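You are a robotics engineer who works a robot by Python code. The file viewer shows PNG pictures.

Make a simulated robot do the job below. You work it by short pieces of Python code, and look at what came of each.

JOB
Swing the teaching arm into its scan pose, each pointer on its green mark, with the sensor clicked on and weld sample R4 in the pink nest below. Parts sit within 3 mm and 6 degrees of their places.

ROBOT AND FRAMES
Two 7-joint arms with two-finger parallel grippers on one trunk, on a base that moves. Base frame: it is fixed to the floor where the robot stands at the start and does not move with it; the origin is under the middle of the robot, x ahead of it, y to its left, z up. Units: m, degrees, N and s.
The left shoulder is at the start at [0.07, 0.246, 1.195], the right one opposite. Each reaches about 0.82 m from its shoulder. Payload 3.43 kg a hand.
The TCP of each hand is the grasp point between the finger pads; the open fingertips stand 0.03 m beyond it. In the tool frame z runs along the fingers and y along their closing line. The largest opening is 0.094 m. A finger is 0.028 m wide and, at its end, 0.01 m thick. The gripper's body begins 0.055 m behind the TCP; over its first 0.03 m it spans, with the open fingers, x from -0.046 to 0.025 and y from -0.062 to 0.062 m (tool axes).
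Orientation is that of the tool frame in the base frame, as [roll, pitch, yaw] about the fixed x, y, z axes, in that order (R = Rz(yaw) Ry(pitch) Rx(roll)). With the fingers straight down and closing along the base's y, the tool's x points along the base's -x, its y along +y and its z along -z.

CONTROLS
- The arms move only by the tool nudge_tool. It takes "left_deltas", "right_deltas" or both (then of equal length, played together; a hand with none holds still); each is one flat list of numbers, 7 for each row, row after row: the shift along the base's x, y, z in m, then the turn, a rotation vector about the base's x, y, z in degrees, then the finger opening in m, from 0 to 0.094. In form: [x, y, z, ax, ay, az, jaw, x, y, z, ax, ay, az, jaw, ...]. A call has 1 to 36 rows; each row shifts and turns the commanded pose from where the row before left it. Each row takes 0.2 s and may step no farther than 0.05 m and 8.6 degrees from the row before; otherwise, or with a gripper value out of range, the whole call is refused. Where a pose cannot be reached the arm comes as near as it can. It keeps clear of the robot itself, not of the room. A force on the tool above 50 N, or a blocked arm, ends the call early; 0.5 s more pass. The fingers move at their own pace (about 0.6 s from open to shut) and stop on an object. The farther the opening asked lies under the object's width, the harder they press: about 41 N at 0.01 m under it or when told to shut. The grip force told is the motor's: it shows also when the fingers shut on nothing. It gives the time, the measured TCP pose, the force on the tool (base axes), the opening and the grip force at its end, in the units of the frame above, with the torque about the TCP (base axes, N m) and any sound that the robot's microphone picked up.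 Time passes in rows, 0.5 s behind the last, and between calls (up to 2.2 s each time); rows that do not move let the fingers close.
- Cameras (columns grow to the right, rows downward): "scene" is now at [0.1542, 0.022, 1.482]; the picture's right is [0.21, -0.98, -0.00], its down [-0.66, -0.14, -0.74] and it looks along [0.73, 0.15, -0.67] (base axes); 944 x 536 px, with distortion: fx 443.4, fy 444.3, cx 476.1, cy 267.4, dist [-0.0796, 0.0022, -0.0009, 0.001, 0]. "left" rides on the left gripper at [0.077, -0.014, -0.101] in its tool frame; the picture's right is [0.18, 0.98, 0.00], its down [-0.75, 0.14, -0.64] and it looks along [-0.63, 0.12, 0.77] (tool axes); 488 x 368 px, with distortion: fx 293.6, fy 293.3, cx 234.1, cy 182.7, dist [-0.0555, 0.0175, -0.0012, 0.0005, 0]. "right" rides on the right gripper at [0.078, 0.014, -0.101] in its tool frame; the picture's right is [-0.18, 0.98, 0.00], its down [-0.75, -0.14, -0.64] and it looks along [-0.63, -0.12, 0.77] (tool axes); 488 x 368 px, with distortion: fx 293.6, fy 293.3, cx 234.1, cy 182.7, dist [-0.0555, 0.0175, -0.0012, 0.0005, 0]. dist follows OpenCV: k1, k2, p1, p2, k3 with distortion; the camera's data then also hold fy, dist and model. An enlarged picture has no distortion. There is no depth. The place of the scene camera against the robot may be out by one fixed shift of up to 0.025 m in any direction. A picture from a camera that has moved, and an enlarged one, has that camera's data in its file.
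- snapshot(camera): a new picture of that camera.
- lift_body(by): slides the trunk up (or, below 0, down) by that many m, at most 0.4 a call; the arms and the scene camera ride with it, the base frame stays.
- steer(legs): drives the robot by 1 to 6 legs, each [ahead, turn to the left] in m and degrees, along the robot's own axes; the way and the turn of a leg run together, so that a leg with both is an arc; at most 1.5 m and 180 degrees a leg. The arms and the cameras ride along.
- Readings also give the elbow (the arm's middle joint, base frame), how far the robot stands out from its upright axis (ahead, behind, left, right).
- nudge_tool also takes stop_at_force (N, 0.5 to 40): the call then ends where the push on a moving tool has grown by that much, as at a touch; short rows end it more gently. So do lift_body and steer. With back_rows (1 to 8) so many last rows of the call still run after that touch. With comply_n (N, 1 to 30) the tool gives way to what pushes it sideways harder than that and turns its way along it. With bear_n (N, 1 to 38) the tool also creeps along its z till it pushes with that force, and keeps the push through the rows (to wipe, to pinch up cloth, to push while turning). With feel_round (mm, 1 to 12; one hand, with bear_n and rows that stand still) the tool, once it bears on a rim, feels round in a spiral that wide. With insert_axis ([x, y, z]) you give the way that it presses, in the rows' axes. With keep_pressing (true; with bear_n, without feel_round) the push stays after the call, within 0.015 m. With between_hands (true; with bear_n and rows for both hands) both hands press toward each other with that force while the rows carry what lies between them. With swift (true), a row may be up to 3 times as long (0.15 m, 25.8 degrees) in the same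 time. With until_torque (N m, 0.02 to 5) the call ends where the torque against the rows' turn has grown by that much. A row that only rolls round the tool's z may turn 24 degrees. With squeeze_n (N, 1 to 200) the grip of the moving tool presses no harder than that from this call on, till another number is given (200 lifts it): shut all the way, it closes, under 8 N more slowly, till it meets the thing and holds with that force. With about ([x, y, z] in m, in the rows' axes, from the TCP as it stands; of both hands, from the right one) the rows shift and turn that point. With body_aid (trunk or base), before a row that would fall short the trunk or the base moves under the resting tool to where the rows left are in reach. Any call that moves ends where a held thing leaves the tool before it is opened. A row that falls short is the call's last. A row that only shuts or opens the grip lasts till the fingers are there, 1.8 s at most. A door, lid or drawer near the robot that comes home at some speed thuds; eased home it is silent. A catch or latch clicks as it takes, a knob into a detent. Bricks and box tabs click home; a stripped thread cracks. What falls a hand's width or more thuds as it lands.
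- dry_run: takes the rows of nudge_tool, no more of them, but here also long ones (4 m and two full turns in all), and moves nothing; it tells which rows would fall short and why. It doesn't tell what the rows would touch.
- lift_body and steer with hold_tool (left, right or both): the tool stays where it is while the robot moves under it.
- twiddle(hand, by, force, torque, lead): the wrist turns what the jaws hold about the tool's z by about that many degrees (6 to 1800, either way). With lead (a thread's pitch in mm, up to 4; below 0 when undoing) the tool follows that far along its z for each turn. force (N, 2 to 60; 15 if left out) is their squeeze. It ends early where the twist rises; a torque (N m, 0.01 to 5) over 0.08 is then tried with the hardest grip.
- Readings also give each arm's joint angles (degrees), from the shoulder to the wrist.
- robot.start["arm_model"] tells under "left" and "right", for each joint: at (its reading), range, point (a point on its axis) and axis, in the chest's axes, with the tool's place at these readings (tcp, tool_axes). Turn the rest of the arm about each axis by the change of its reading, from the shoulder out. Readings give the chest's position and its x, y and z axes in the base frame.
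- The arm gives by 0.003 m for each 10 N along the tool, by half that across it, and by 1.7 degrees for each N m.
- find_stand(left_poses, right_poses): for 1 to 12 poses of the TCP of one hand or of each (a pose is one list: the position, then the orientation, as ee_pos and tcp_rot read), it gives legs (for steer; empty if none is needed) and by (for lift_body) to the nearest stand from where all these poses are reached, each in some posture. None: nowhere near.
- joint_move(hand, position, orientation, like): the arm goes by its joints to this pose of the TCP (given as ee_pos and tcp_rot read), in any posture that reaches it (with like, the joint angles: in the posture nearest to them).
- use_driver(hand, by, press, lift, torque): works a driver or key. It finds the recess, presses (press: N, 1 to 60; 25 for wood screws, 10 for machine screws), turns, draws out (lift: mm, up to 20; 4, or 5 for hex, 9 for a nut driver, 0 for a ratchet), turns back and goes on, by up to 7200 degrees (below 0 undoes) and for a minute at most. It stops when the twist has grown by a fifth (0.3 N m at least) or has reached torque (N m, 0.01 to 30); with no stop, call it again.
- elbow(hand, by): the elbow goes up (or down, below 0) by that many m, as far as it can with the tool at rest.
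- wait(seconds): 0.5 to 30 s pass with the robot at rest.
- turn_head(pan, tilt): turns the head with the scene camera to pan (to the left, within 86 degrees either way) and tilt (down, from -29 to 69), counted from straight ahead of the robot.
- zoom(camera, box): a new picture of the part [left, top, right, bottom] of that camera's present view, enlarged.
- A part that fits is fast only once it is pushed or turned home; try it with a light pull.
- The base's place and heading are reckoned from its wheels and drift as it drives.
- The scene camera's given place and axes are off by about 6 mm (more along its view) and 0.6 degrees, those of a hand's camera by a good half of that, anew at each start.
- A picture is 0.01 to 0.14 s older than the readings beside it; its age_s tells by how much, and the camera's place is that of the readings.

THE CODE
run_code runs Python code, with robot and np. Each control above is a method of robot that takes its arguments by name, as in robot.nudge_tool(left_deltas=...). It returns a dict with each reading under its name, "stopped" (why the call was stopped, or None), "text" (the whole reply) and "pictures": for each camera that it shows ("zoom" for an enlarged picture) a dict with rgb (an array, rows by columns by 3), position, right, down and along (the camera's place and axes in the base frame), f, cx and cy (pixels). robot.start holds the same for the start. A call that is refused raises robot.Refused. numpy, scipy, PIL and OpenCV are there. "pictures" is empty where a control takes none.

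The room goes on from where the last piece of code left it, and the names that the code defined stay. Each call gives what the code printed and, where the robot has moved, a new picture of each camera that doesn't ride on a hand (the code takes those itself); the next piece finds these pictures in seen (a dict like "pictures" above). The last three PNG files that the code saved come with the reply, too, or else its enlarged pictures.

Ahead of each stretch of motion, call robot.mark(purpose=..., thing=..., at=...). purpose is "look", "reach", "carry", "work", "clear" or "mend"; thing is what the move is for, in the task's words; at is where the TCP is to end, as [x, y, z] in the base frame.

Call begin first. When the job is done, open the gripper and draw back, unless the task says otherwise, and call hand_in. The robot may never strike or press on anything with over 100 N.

Request:
begin()

```text
The code runs in /workdir/runs/start0.
clock: 0.0
left_ee_pos: [0.3445, 0.1004, 1.1545]
left_tcp_rot: [-179.9, 0.1, -180.0]
left_contact_force: [-0.1, 0.2, 0.0]
left_ft_torque: [-0.02, 0.03, -0.01]
left_width: 0.094
left_grasp_force: 0.1
left_joint angles: [141.0, 40.7, 68.4, 124.6, 98.6, 98.6, -136.6]
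left_elbow: [0.2259, 0.4129, 1.374]
right_ee_pos: [0.3683, -0.2828, 1.1135]
right_tcp_rot: [179.9, 0.1, -179.9]
right_contact_force: [-0.1, 0.4, -0.7]
right_ft_torque: [-0.03, -0.02, -0.01]
right_width: 0.094
right_grasp_force: 0.0
right_joint angles: [169.6, 67.4, 26.0, 130.1, -31.0, -104.4, 79.2]
right_elbow: [0.1179, -0.5079, 1.3122]
trunk travel left (down, up): [-0.775, 0.065]
robot x, y, heading: [-0.0, 0.0009, 0.1]
stands out: [0.422, 0.272, 0.486, 0.587]
chest position: [0.0009, -0.001, 1.1945]
chest axes: [[1.0, 0.0, -0.0001], [0.0, 1.0, 0.0001], [0.0001, -0.0001, 1.0]]
head pan, tilt: [12.0, 42.1]
at 0 s; pictures: scene
```

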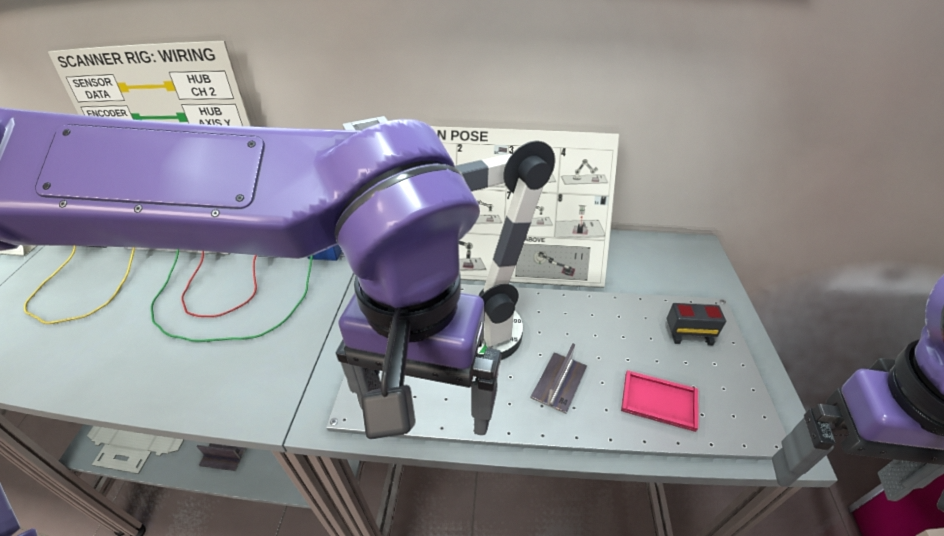

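```python
from PIL import Image
import json
def save(p,name,scale=1):
    im=Image.fromarray(p['rgb'])
    if scale!=1: im=im.resize((int(im.width*scale),int(im.height*scale)),Image.LANCZOS)
    im.save(name)
print(robot.start.keys())
print(robot.start['arm_model'])
r=robot.zoom(camera='scene',box=[420,110,640,300])
print(r['text']); save(r['pictures']['zoom'],'z1.png')
print({k:v for k,v in r['pictures']['zoom'].items() if k!='rgb'})
for c in ['left','right']:
    r=robot.snapshot(camera=c); save(r['pictures'][c],c+'.png',2)
    print({k:v for k,v in r['pictures'][c].items() if k!='rgb'})
```

```text
dict_keys(['stopped', 'text', 'clock', 'left_ee_pos', 'left_tcp_rot', 'left_contact_force', 'left_ft_torque', 'left_width', 'left_grasp_force', 'left_joint angles', 'left_elbow', 'right_ee_pos', 'right_tcp_rot', 'right_contact_force', 'right_ft_torque', 'right_width', 'right_grasp_force', 'right_joint angles', 'right_elbow', 'trunk travel left (down, up)', 'robot x, y, heading', 'stands out', 'chest position', 'chest axes', 'head pan, tilt', 'pictures', 'arm_model'])
{'left': {'at': [140.96, 40.66, 68.4, 124.56, 98.64, 98.61, -136.55], 'range': [[-66.0, 170.0], [-23.0, 147.0], [-147.0, 147.0], [2.0, 144.0], [-164.0, 164.0], [-164.0, 164.0], [-172.0, 172.0]], 'point': [[0.0699, 0.1772, 0.0001], [0.0699, 0.2464, 0.0001], [0.1114, 0.303, 0.0512], [0.228, 0.4141, 0.1777], [0.2807, 0.3165, 0.1814], [0.3441, 0.1003, 0.1501], [0.3441, 0.1003, 0.0951]], 'axis': [[0.0, -1.0, 0.0001], [-0.7768, 0.0001, 0.6298], [-0.4777, -0.6516, -0.5892], [0.5711, 0.2792, -0.7719], [-0.2788, 0.9505, 0.1376], [0.5958, 0.6287, 0.4998], [0.0002, 0.0004, 1.0]], 'slides': [False, False, False, False, False, False, False], 'tcp': [0.3441, 0.1002, -0.0399], 'tool_axes': [[-1.0, 0.0003, 0.0002], [0.0003, 1.0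, -0.0004], [-0.0002, -0.0004, -1.0]]}, 'right': {'at': [169.6, 67.42, 26.02, 130.11, -30.97, -104.42, 79.2], 'range': [[-66.0, 170.0], [-23.0, 147.0], [-147.0, 147.0], [2.0, 144.0], [-164.0, 164.0], [-164.0, 164.0], [-172.0, 172.0]], 'point': [[0.0699, -0.177, 0.0001], [0.0699, -0.2462, 0.0001], [0.0759, -0.3264, 0.0329], [0.1183, -0.5085, 0.1165], [0.2117, -0.4488, 0.1228], [0.3681, -0.2842, 0.1086], [0.3681, -0.2842, 0.0536]], 'axis': [[0.0, -1.0, 0.0001], [0.9836, 0.0, -0.1804], [0.0693, -0.9233, 0.3777], [-0.2817, 0.3451, 0.8953], [0.6873, 0.7237, -0.0627], [0.8513, -0.1606, -0.4996], [0.0008, 0.0004, -1.0]], 'slides': [False, False, False, False, False, False, False], 'tcp': [0.3682, -0.2841, -0.0814], 'tool_axes': [[-1.0, -0.0017, -0.0008], [-0.0017, 1.0, 0.0004], [0.0008, 0.0004, -1.0]]}}
2.77 times; it has an f, cx and cy of its own
{'position': array([0.1542, 0.022 , 1.482 ]), 'right': array([ 2.081e-01, -9.781e-01, -1.000e-04]), 'down': array([-0.6559, -0.1395, -0.7419]), 'along': array([ 0.7256,  0.1545, -0.6705]), 'f': 1230.2, 'cx': 318.7, 'cy': 444.3, 'age_s': 0.034}
{'position': array([0.2667, 0.0864, 1.2569]), 'right': array([-1.836e-01,  9.830e-01, -1.000e-04]), 'down': array([0.7547, 0.141 , 0.6406]), 'along': array([ 0.6298,  0.1175, -0.7678]), 'f': 293.6, 'cx': 234.1, 'cy': 182.7, 'fy': 293.3, 'dist': array([-0.0555,  0.0175, -0.0012,  0.0005,  0.    ]), 'model': 'radial', 'age_s': 0.041}
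{'position': array([ 0.2917, -0.2683,  1.2158]), 'right': array([1.825e-01, 9.832e-01, 7.000e-04]), 'down': array([ 0.7523, -0.14  ,  0.6439]), 'along': array([ 0.6332, -0.117 , -0.7651]), 'f': 293.6, 'cx': 234.1, 'cy': 182.7, 'fy': 293.3, 'dist': array([-0.0555,  0.0175, -0.0012,  0.0005,  0.    ]), 'model': 'radial', 'age_s': 0.051}
at 0 s; pictures: z1.png, left.png, right.png
```

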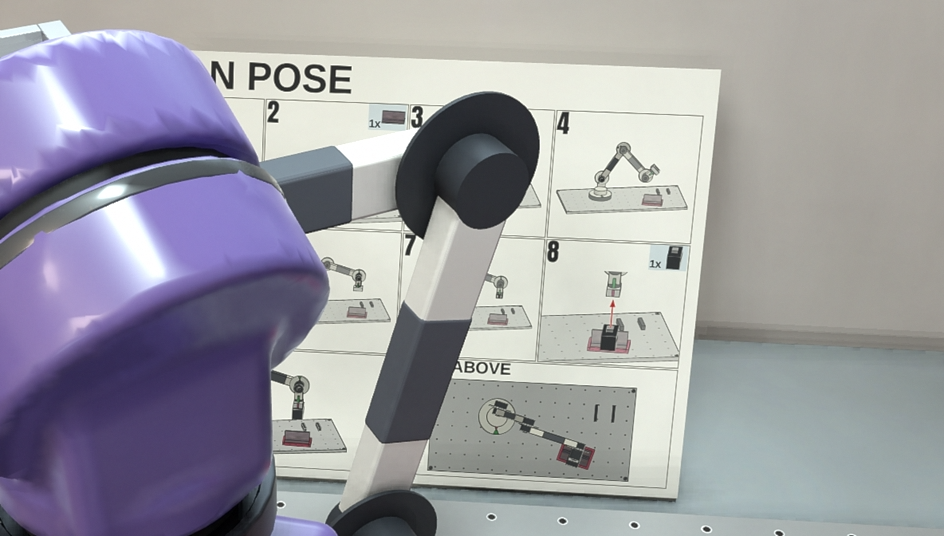

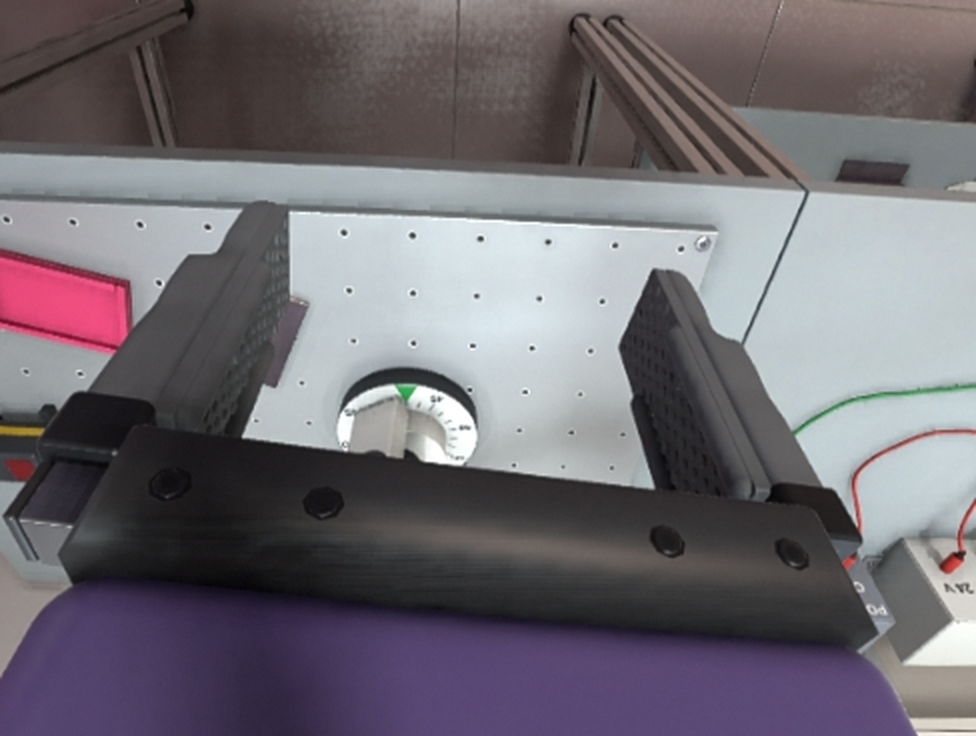

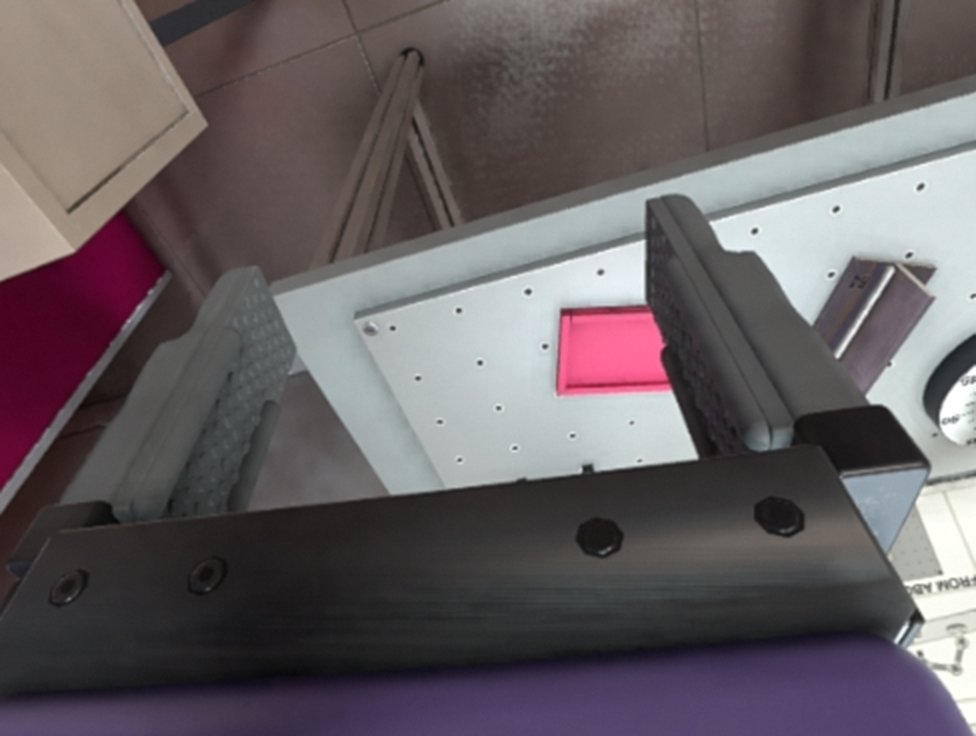

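```python
def Z(box,name,cam='scene'):
    r=robot.zoom(camera=cam,box=box); p=r['pictures']['zoom']; save(p,name); return p
S0=robot.start['pictures']['scene']
z_sample=Z([500,325,660,425],'z1.png')
z_sens=Z([630,280,780,365],'z2.png')
z_shelf=Z([60,400,300,500],'z3.png')
```

```text
at 0 s; pictures: z1.png, z2.png, z3.png
```

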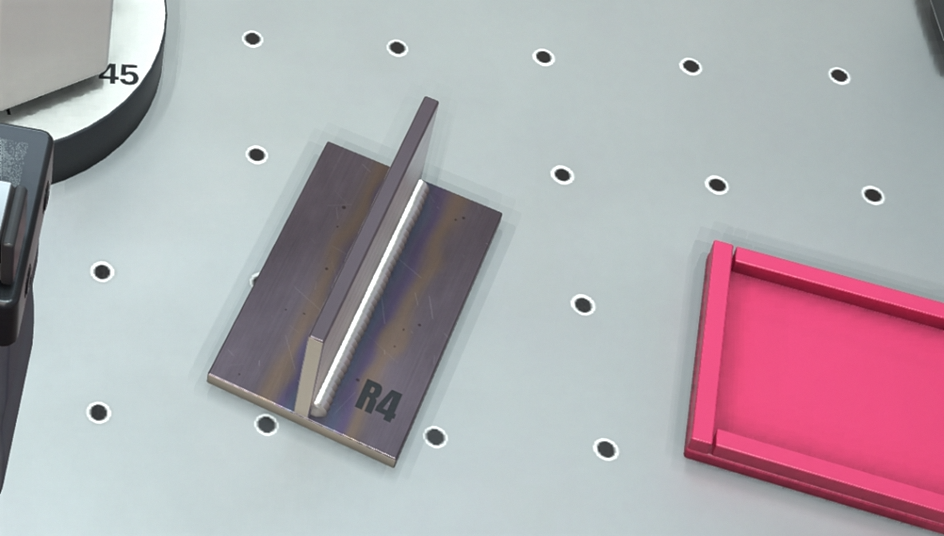

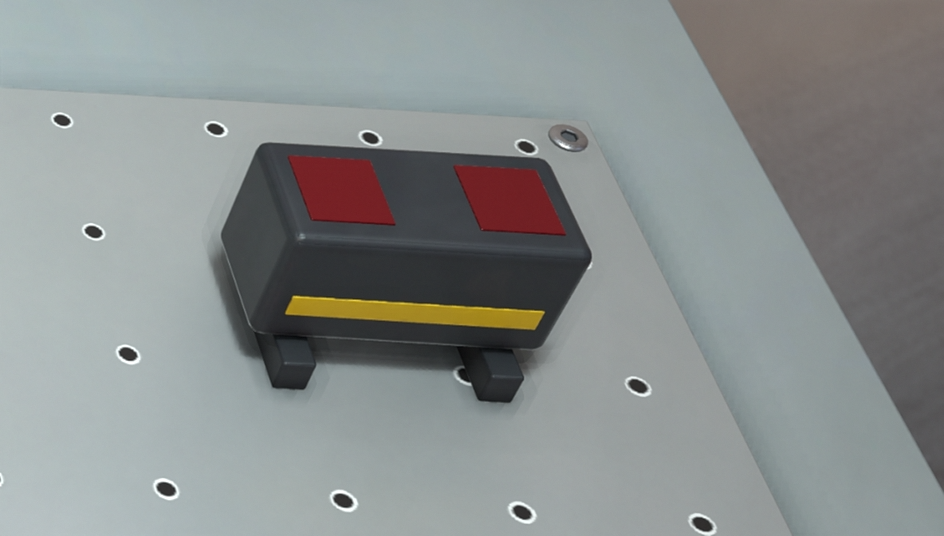

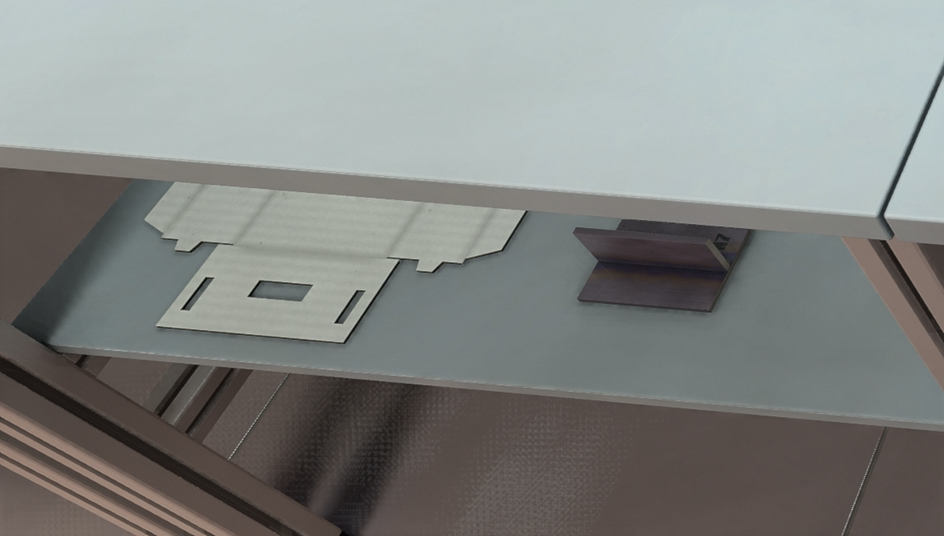

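```python
import cv2
from scipy.spatial.transform import Rotation as Rot
np.set_printoptions(precision=4,suppress=True)
def ray(p,u,v):
    fy=p.get('fy',p['f'])
    if 'dist' in p and p['dist'] is not None:
        K=np.array([[p['f'],0,p['cx']],[0,fy,p['cy']],[0,0,1.]])
        x,y=cv2.undistortPointsIter(np.array([[[u,v]]],float),K,np.array(p['dist'],float),None,None,(3,50,1e-9))[0,0]
    else:
        x,y=(u-p['cx'])/p['f'],(v-p['cy'])/fy
    d=np.array(p['along'])+x*np.array(p['right'])+y*np.array(p['down'])
    return np.array(p['position'],float),d/np.linalg.norm(d)
def proj(p,X):
    X=np.atleast_2d(X)-np.array(p['position'])
    c=np.stack([X@p['right'],X@p['down'],X@p['along']],1)
    x,y=c[:,0]/c[:,2],c[:,1]/c[:,2]
    fy=p.get('fy',p['f'])
    if 'dist' in p and p['dist'] is not None:
        k1,k2,p1,p2,k3=p['dist']; r2=x*x+y*y; s=1+k1*r2+k2*r2*r2+k3*r2**3
        x,y=x*s+2*p1*x*y+p2*(r2+2*x*x), y*s+p1*(r2+2*y*y)+2*p2*x*y
    return np.stack([x*p['f']+p['cx'],y*fy+p['cy']],1)
def onz(p,u,v,z):
    o,d=ray(p,u,v); return o+d*(z-o[2])/d[2]
def tri(*obs):
    A=np.zeros((3,3));b=np.zeros(3);rs=[ray(*o) for o in obs]
    for o,d in rs:
        M=np.eye(3)-np.outer(d,d);A+=M;b+=M@o
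    X=np.linalg.solve(A,b)
    return X,[round(float(np.linalg.norm(np.cross(X-o,d))),4) for o,d in rs]
L0=robot.snapshot(camera='left')['pictures']['left'];R0=robot.snapshot(camera='right')['pictures']['right']
print('board screw front-left',tri((S0,333,423),(L0,702/2,242/2)))
print('nest corner',tri((S0,697,430),(R0,561/2,308/2)))
print('nest corner',tri((S0,698,388),(R0,557/2,395/2)))
print('sample corner',tri((z_sample,395,462),(R0,855/2,258/2)))
print('sample corner',tri((z_sample,207,378),(R0,936/2,266/2),(L0,308/2,301/2)))
print('sample top',tri((z_sample,316,338),(R0,932/2,296/2)))
```

```text
board screw front-left (array([0.4881, 0.3581, 0.7469]), [0.0018, 0.0018])
nest corner (array([ 0.5452, -0.2449,  0.8526]), [0.0037, 0.0037])
nest corner (array([ 0.6194, -0.2545,  0.8635]), [0.0064, 0.0064])
sample corner (array([ 0.5317, -0.0416,  0.8629]), [0.0046, 0.0046])
sample corner (array([0.5426, 0.0123, 0.8706]), [0.0061, 0.0051, 0.0032])
sample top (array([ 0.5399, -0.0128,  0.9062]), [0.0044, 0.0044])
at 0 s; pictures: none, as the robot has not moved
```

```python
st=dict(robot.start)
def upd(r):
    global st
    for k,v in r.items():
        if k not in('pictures',): st[k]=v
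    return r
def pose(h):
    return np.array(st[h+'_ee_pos'],float),Rot.from_euler('xyz',st[h+'_tcp_rot'],degrees=True)
def brief(r,h=None):
    print('stopped:',r['stopped'],'t',r.get('clock'))
    for hh in ([h] if h else ['left','right']):
        print(hh,'pos',r[hh+'_ee_pos'],'rot',r[hh+'_tcp_rot'],'F',r[hh+'_contact_force'],'T',r[hh+'_ft_torque'],'w',r[hh+'_width'],'g',r[hh+'_grasp_force'],'q',r[hh+'_joint angles'],'elb',r[hh+'_elbow'])
    for l in r['text'].split('\n'):
        if any(w in l.lower() for w in['sound','click','heard','short','thud']): print('>>',l)
def rows_from(poses,jaws,p0,R0_):
    rows=[];p,R=p0,R0_
    for (q,Q),j in zip(poses,jaws):
        rows+=list(q-p)+list(np.degrees((Q*R.inv()).as_rotvec()))+[float(j)]
        p,R=q,Q
    return [float(x) for x in rows]
from scipy.spatial.transform import Slerp
def path(h,wps,step=0.035,astep=7.0,start=None,ease=True,blend=0.0):
    """wps: list of (pos,Rot,jaw); returns rows along the polyline (eased at both ends)"""
    p0,Q0=start[:2] if start else pose(h)
    j0=start[2] if start else min(0.094,st[h+'_width'])
    P=[p0]+[np.array(w[0],float) for w in wps];Q=[Q0]+[w[1] for w in wps];J=[j0]+[w[2] for w in wps]
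    c=[max(np.linalg.norm(P[i+1]-P[i])/step,np.degrees((Q[i+1]*Q[i].inv()).magnitude())/astep,1e-3) for i in range(len(wps))]
    s=np.concatenate([[0],np.cumsum(c)]);T=s[-1]
    n=int(np.ceil(T+(1.0 if ease else 0)))
    if ease and n>=3:
        w=np.ones(n);w[0]=w[-1]=0.5
    else: w=np.ones(n)
    t=np.cumsum(w)/w.sum()*T;t[-1]=T
    sl=Slerp(s,Rot.concatenate(Q))
    poses=[(np.array([np.interp(x,s,[p[k] for p in P]) for k in range(3)]),sl(min(x,T))) for x in t]
    jaws=[np.interp(x,s,J) for x in t]
    return rows_from(poses,jaws,p0,Q0)
def go(h,wps,dry=False,step=0.035,astep=7.0,ease=True,**kw):
    rows=path(h,wps,step,astep,ease=ease)
    if dry:
        r=robot.dry_run(**{h+'_deltas':rows}); print(r['text']); return r
    r=upd(robot.nudge_tool(**{h+'_deltas':rows},**kw)); brief(r,h); return r
def E(r,p,y): return Rot.from_euler('xyz',[r,p,y],degrees=True)
DOWN=E(180,0,180)
go('left',[([0.30,0.40,1.13],DOWN,0.094)],dry=True)
robot.mark(purpose='look',thing='instruction sheet and teaching arm',at=[0.30,0.40,1.13])
r=go('left',[([0.30,0.40,1.13],DOWN,0.094)])
```

```text
left hand would fall short: row 7, 8, 9, 10 (row 7: joint 1, 7 at its end (1 is at the shoulder); short by 0.03 m and 0.0 degrees; another posture of the arm reaches the last pose; with body_aid the robot looks for a place from which the rows are in reach)
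stopped: None t 2.2
left pos [0.318, 0.2877, 1.139] rot [-179.8, 0.1, -180.0] F [-0.5, -0.3, -0.7] T [-0.01, 0.01, 0.02] w 0.094 g 0.1 q [168.5, 82.9, 39.2, 137.5, 69.3, 128.9, -172.8] elb [0.1053, 0.5328, 1.2413]
>> left hand out of reach, approached as far as the arm can: row 7 (row 7: joint 1, 7 at its end (1 is at the shoulder); short by 0.032 m and 0.0 degrees)
at 2 s; pictures: scene
```

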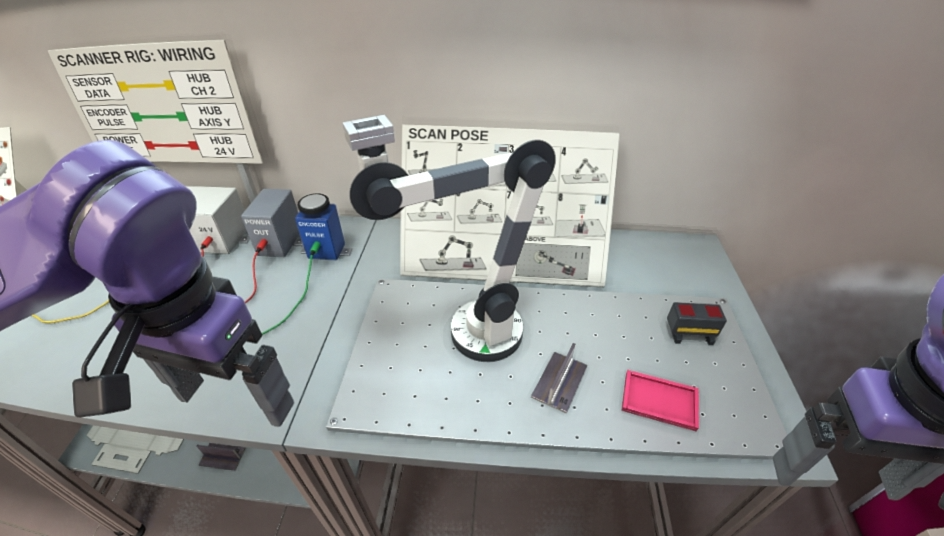

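```python
S1=seen['scene']
a=Z([390,115,630,295],'z1.png')
b=Z([330,105,570,245],'z2.png')
c=Z([420,270,570,365],'z3.png')
```

```text
at 2 s; pictures: z1.png, z2.png, z3.png
```

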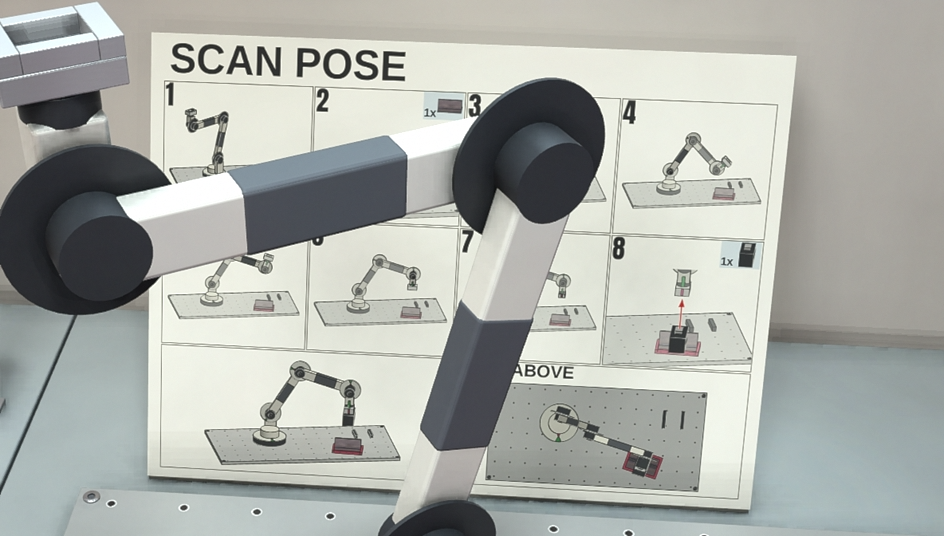

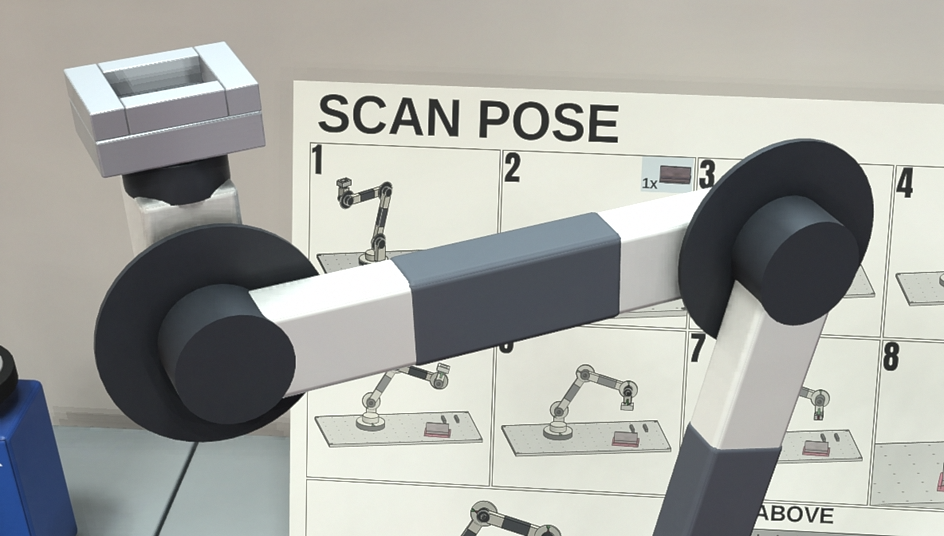

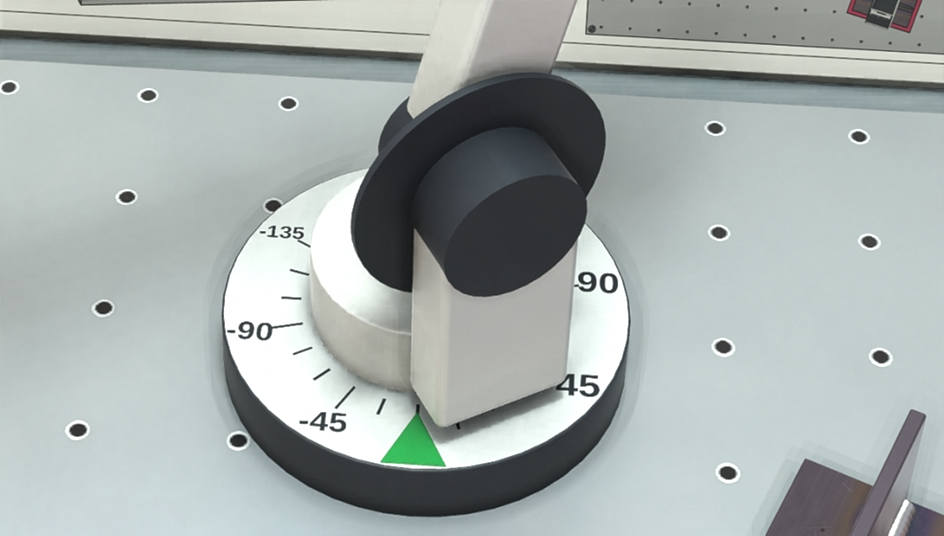

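```python
a=Z([400,225,500,285],'z1.png')
b=Z([510,230,610,287],'z2.png')
c=Z([530,145,630,240],'z3.png')
```

```text
at 2 s; pictures: z1.png, z2.png, z3.png
```

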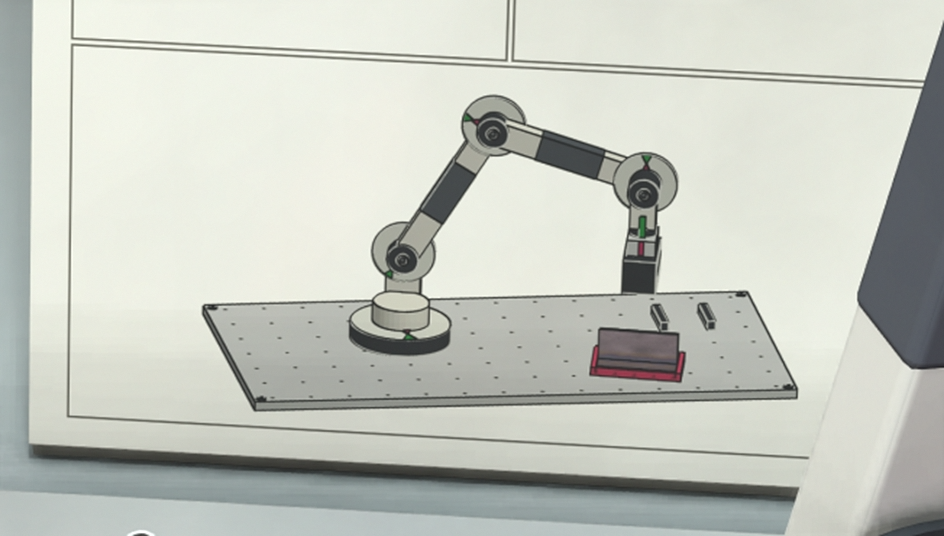

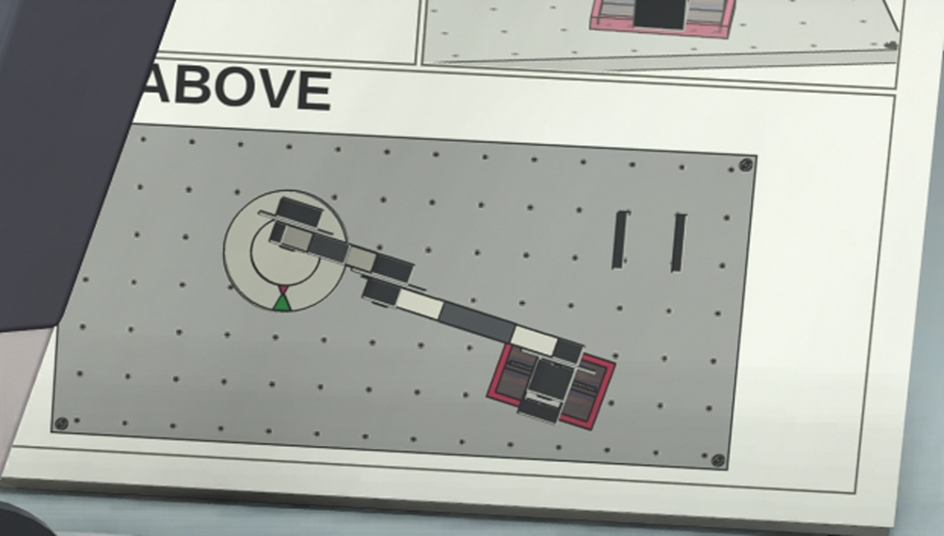

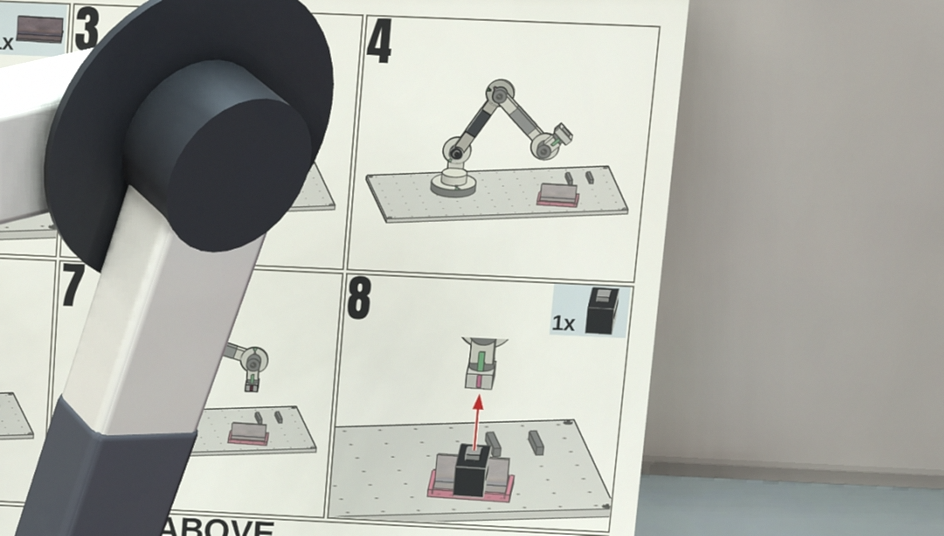

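```python
a=Z([400,135,520,200],'z1.png')
b=Z([400,185,520,240],'z2.png')
c=Z([555,190,615,240],'z3.png')
```

```text
at 2 s; pictures: z1.png, z2.png, z3.png
```

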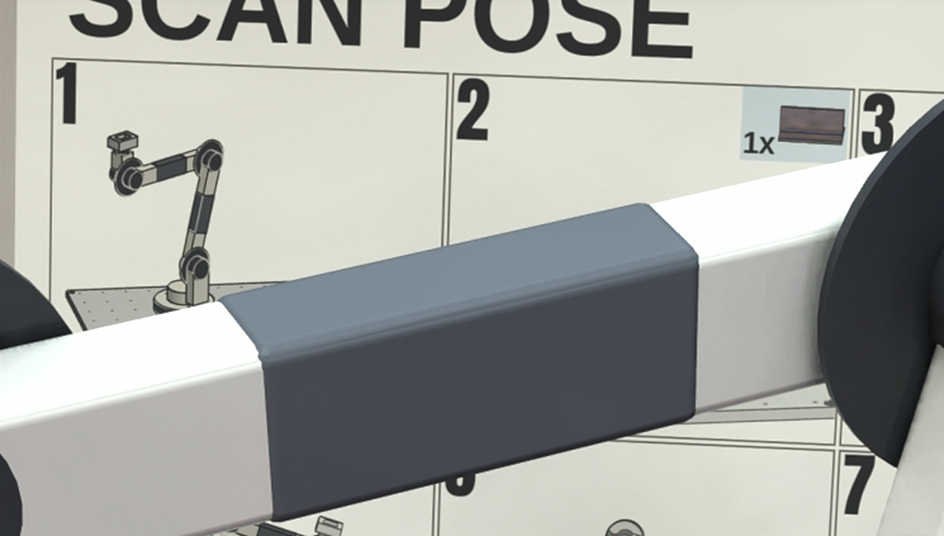

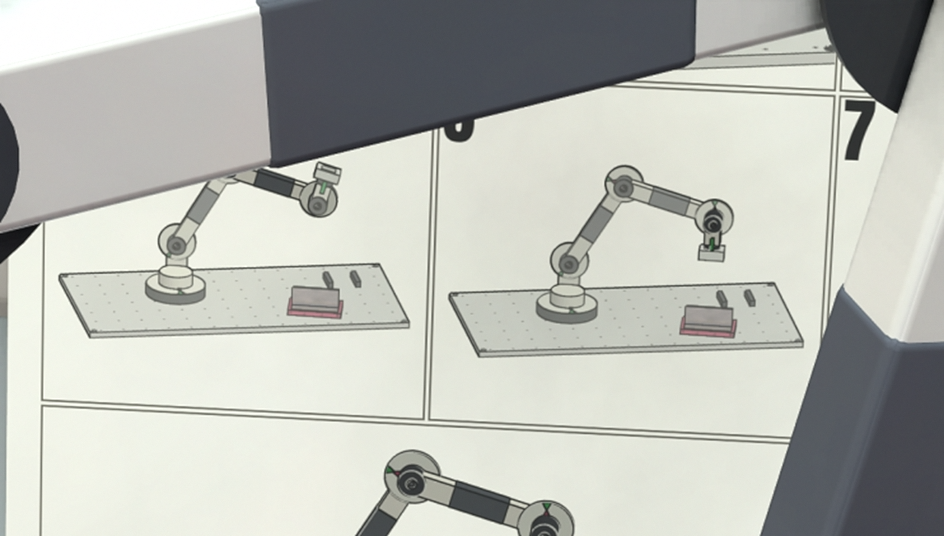

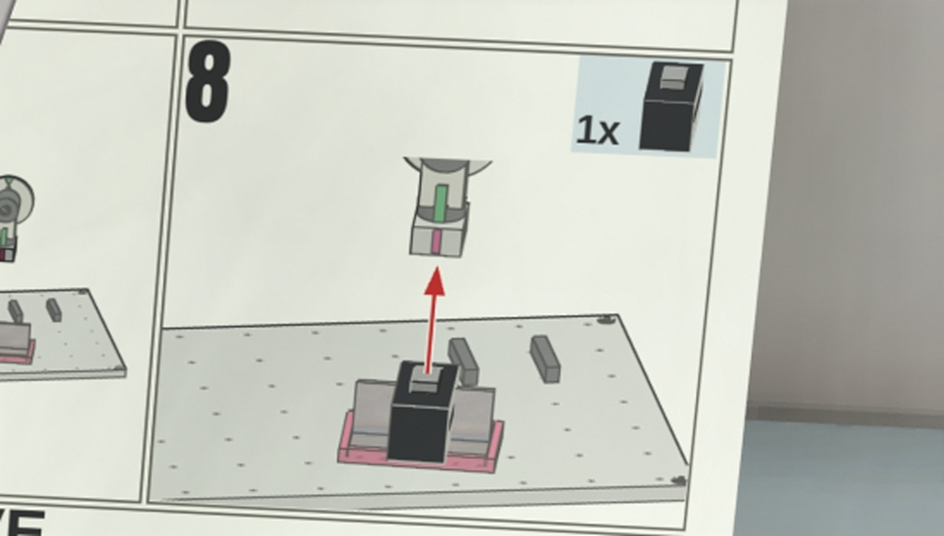

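```python
L1=robot.snapshot(camera='left')['pictures']['left'];R1=robot.snapshot(camera='right')['pictures']['right']
save(L1,'left.png',2)
zb=Z([310,255,810,480],'z1.png')
zr=Z([160,40,488,260],'z2.png','right')
print({k:v for k,v in S1.items() if k!='rgb'})
```

```text
{'position': array([0.1542, 0.0227, 1.4805]), 'right': array([ 0.2081, -0.9781,  0.0004]), 'down': array([-0.6558, -0.1399, -0.7418]), 'along': array([ 0.7256,  0.1541, -0.6706]), 'f': 443.4, 'cx': 476.1, 'cy': 267.4, 'fy': 444.3, 'dist': array([-0.0796,  0.0022, -0.0009,  0.001 ,  0.    ]), 'model': 'radial', 'age_s': 0.045}
at 2 s; pictures: left.png, z1.png, z2.png
```

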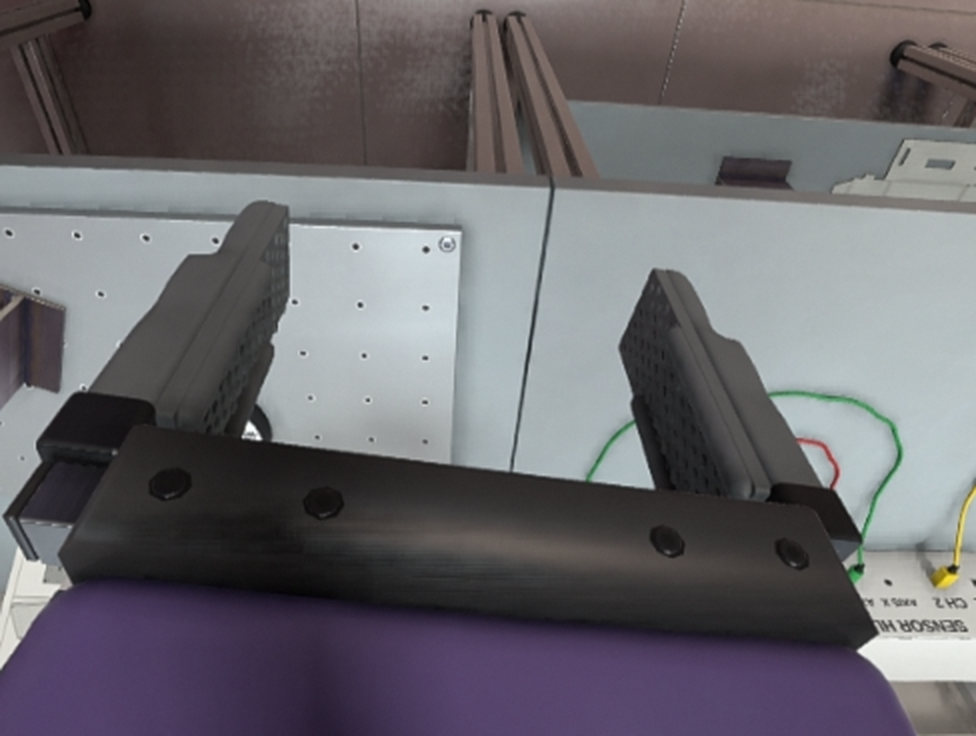

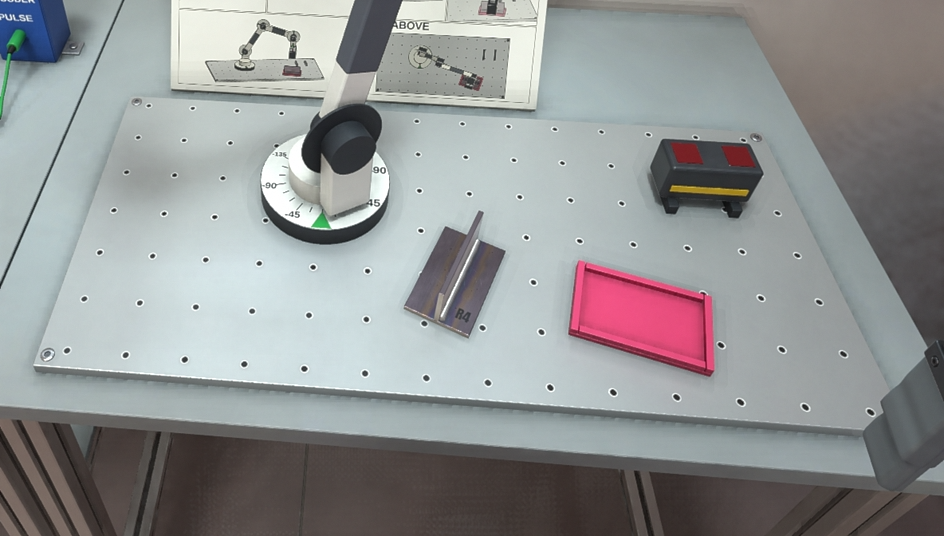

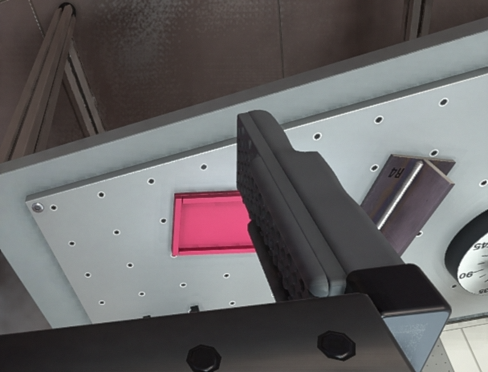

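```python
from scipy.optimize import least_squares
from scipy import ndimage as ndi
def holes_in(p,pred,rad=5,minc=35):
    g=p['rgb'].astype(float).mean(2);out={}
    gs=ndi.gaussian_filter(g,0.8)
    for k,(u,v) in pred.items():
        iu,iv=int(round(u)),int(round(v))
        R=rad+9
        if iu<R or iv<R or iu>=g.shape[1]-R or iv>=g.shape[0]-R: continue
        w=gs[iv-rad:iv+rad+1,iu-rad:iu+rad+1];a,b=np.unravel_index(w.argmin(),w.shape);iv+=a-rad;iu+=b-rad
        w=g[iv-8:iv+9,iu-8:iu+9]
        border=np.concatenate([w[0],w[-1],w[:,0],w[:,-1]])
        bg=np.median(border)
        if border.std()>12 or bg-w.min()<minc or bg<90: continue
        m=np.clip(bg-w-0.25*(bg-w.min()),0,None)
        lab,n=ndi.label(m>0);m=m*(lab==lab[8,8])
        if lab[8,8]==0: continue
        cy,cx=ndi.center_of_mass(m);out[k]=(iu-8+cx,iv-8+cy)
    return out
def grid_from(p,seed,rad=4):
    ks=list(seed);
    def und(uv):
        o=[]
        for u,v in uv:
            d=ray(p,u,v)[1];o.append([d@p['right']/(d@p['along']),d@p['down']/(d@p['along'])])
        return np.array(o)
    cur=dict(seed)
    for it in range(3):
        H,_=cv2.findHomography(np.array(list(cur),float),und(list(cur.values())))
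        allk=[(i,j) for i in range(14) for j in range(7)]
        n=cv2.perspectiveTransform(np.array([allk],float),H)[0]
        X=p['position']+p['along']+n[:,:1]*p['right']+n[:,1:]*p['down']
        uv=proj(p,X);pred={k:uv[i] for i,k in enumerate(allk) if np.abs(n[i]).max()<1.2}
        cur=holes_in(p,pred,rad)
        cur={k:v for k,v in cur.items() if np.linalg.norm(np.array(v)-pred[k])<(4 if it==0 else 1.5)}
    return cur
hs=grid_from(zb,{(0,0):(67,351),(13,0):(870,412),(0,6):(149,106),(11,6):(648,134),(6,0):(426,378)})
hL0=grid_from(L0,{(0,0):(340.5,124),(5,0):(172,116),(1,2):(295,175.5),(5,2):(176.5,170.5),(1,4):(285.5,216)},3)
hL1=grid_from(L1,{(0,0):(213,124.5),(1,0):(178,123),(0,4):(212.5,220.5),(2,4):(158.5,218.5),(4,0):(73,118.5),(6,0):(4.5,116.5)},3)
hR0=grid_from(R0,{(13,0):(196,164),(10,0):(300,136),(13,3):(230,230),(11,3):(286,218),(6,0):(460,93.5),(11,0):(264,146)},3)
print(len(hs),len(hL0),len(hL1),len(hR0))
for p,h in [(L0,hL0),(L1,hL1),(R0,hR0)]:
    for k in list(h)[:40:4]: print(k,np.round(h[k],1),onz(p,*h[k],0.86))
    print()
for k in list(hs)[::8]: print(k,onz(zb,*hs[k],0.86))
```

```text
68 24 13 13
(0, 0) [340.1 124.1] [0.4486 0.2842 0.86  ]
(1, 3) [289.7 196.7] [0.6066 0.2538 0.86  ]
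(2, 2) [265.5 173.6] [0.5623 0.1964 0.86  ]
(3, 1) [237.8 147.5] [0.519  0.1396 0.86  ]
(5, 0) [171.5 115.9] [0.4823 0.032  0.86  ]
(6, 4) [154.  211.1] [0.6907 0.0085 0.86  ]

(0, 1) [212.3 153.5] [0.4992 0.2881 0.86  ]
(1, 0) [177.4 122.9] [0.4557 0.2312 0.86  ]
(2, 2) [151.1 176.2] [0.5627 0.1942 0.86  ]
(5, 1) [ 49.9 146.6] [0.5322 0.0372 0.86  ]

(6, 0) [459.8  93. ] [ 0.4909 -0.0087  0.86  ]
(10, 3) [315.5 210.9] [ 0.6749 -0.1958  0.86  ]
(12, 2) [248.8 203.6] [ 0.636  -0.3068  0.86  ]
(13, 3) [229.4 229.5] [ 0.6951 -0.3517  0.86  ]

(0, 0) [0.4442 0.2912 0.86  ]
(1, 2) [0.5497 0.2537 0.86  ]
(2, 3) [0.6055 0.2101 0.86  ]
(4, 0) [0.4701 0.0912 0.86  ]
(6, 4) [0.6805 0.0173 0.86  ]
(8, 1) [ 0.5455 -0.1021  0.86  ]
(9, 4) [ 0.6997 -0.1318  0.86  ]
(11, 0) [ 0.5155 -0.2584  0.86  ]
(13, 1) [ 0.5778 -0.3513  0.86  ]
at 2 s; pictures: none, as the robot has not moved
```

```python
OBS=[('scene',zb,hs),('left',L0,hL0),('left',L1,hL1),('right',R0,hR0)]
CAL={c:np.zeros(6) for c in['scene','left','right']}
def corr(p,c,x=None):
    x=CAL[c] if x is None else x
    M=np.stack([p['right'],p['down'],p['along']],1).astype(float)
    U,_,Vt=np.linalg.svd(M);M=U@Vt
    q=dict(p);q['position']=np.array(p['position'])+M@x[:3]
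    M2=M@Rot.from_rotvec(x[3:]).as_matrix()
    q['right'],q['down'],q['along']=M2.T
    return q
def hole(B,i,j):
    c,s=np.cos(B[3]),np.sin(B[3]);a,b=j*B[4],-i*B[4]
    return np.array([B[0]+c*a-s*b,B[1]+s*a+c*b,B[2]])
def calibrate(fixp=True,verbose=True):
    global BRD
    cams=['scene','left','right']
    def f(x):
        B=x[:5];res=[(B[4]-0.05)/(1e-6 if fixp else 1e-2)]
        for n,(c,p,h) in enumerate(OBS):
            k=cams.index(c);q=corr(p,c,x[5+6*k:11+6*k]+x[23+6*n:29+6*n])
            uv=proj(q,np.array([hole(B,*kk) for kk in h]))
            res+=list(((uv-np.array(list(h.values())))/0.4).ravel())
            res+=list(x[23+6*n:29+6*n]/np.array([.0005]*3+[.0012]*3))
        for k,c in enumerate(cams):
            sg=np.array([.014]*3+[np.radians(.5)]*3) if c=='scene' else np.array([.0025]*3+[np.radians(.3)]*3)
            res+=list(x[5+6*k:11+6*k]/sg)
        return np.array(res)
    x0=np.zeros(23+6*len(OBS));x0[:5]=[0.448,0.285,0.86,0.11,0.05]
    s=least_squares(f,x0,x_scale=0.01,loss='soft_l1')
    BRD=s.x[:5]
    for k,c in enumerate(cams): CAL[c]=s.x[5+6*k:11+6*k]
    sd=np.sqrt(np.diag(np.linalg.inv(s.jac.T@s.jac)))
    if verbose:
        print('board',BRD,np.degrees(BRD[3]),'sd',sd[:5],'rms',np.sqrt(np.mean(s.fun**2)))
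        for c in cams: print(c,CAL[c][:3],np.degrees(CAL[c][3:]))
    return s
s=calibrate(False); s=calibrate(True)
```

```text
board [0.4449 0.2794 0.8696 0.1305 0.0502] 7.479364932483808 sd [0.0043 0.0026 0.0051 0.0032 0.0003] rms 0.2815150007320289
scene [ 0.0091  0.0043 -0.0078] [ 0.8118  0.0848 -0.1409]
left [-0.0004  0.0012 -0.005 ] [-0.0532 -0.168   0.0359]
right [ 0.001  -0.0013  0.0051] [ 0.1466 -0.0415  0.0009]
board [0.444  0.2783 0.8713 0.1305 0.05  ] 7.479410169000302 sd [0.004  0.0023 0.0043 0.0032 0.    ] rms 0.28456372739326957
scene [ 0.0093  0.0046 -0.0074] [ 0.8118  0.0847 -0.1409]
left [-0.0009  0.0012 -0.0055] [-0.0511 -0.184   0.0339]
right [ 0.0016 -0.0015  0.0044] [ 0.1466 -0.0186  0.0052]
at 2 s; pictures: none, as the robot has not moved
```

```python
def tool2base(h,X,ps=None):
    p,Q=ps or pose(h); return p+Q.apply(X)
def overlay(p,cam,pts,name,scale=1,lines=None,col=(0,255,0),corrected=True):
    q=corr(p,cam) if corrected else p
    im=cv2.resize(p['rgb'],None,fx=scale,fy=scale,interpolation=cv2.INTER_CUBIC).copy()
    T=lambda X:(proj(q,X)+0.5)*scale-0.5
    if pts is not None and len(pts):
        for u,v in T(np.array(pts)): 
            if abs(u)<1e4 and abs(v)<1e4: cv2.circle(im,(int(u*16),int(v*16)),2*16,col,1,cv2.LINE_AA,4)
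    for L in lines or []:
        uv=T(np.array(L))
        if np.abs(uv).max()<1e4: cv2.polylines(im,[np.int32(uv*16)],False,col,1,cv2.LINE_AA,4)
    if name: Image.fromarray(im).save(name)
    return im
def fingerlines(h,w=0.094):
    Ls=[]
    for s in(-1,1):
        Ls.append(tool2base(h,np.array([[.014,s*w/2,-.03],[.014,s*w/2,.03],[-.014,s*w/2,.03],[-.014,s*w/2,-.03]])))
        Ls.append(tool2base(h,np.array([[.014,s*w/2,.03],[.014,s*(w/2+.01),.03],[-.014,s*(w/2+.01),.03]])))
    return Ls
zl=robot.zoom(camera='left',box=[90,70,390,260])['pictures']['zoom'];zr=robot.zoom(camera='right',box=[80,70,380,260])['pictures']['zoom']
overlay(zl,'left',None,'z1.png',2,fingerlines('left'));overlay(zr,'right',None,'z2.png',2,fingerlines('right'))
```

```text
at 2 s; pictures: z1.png, z2.png
```

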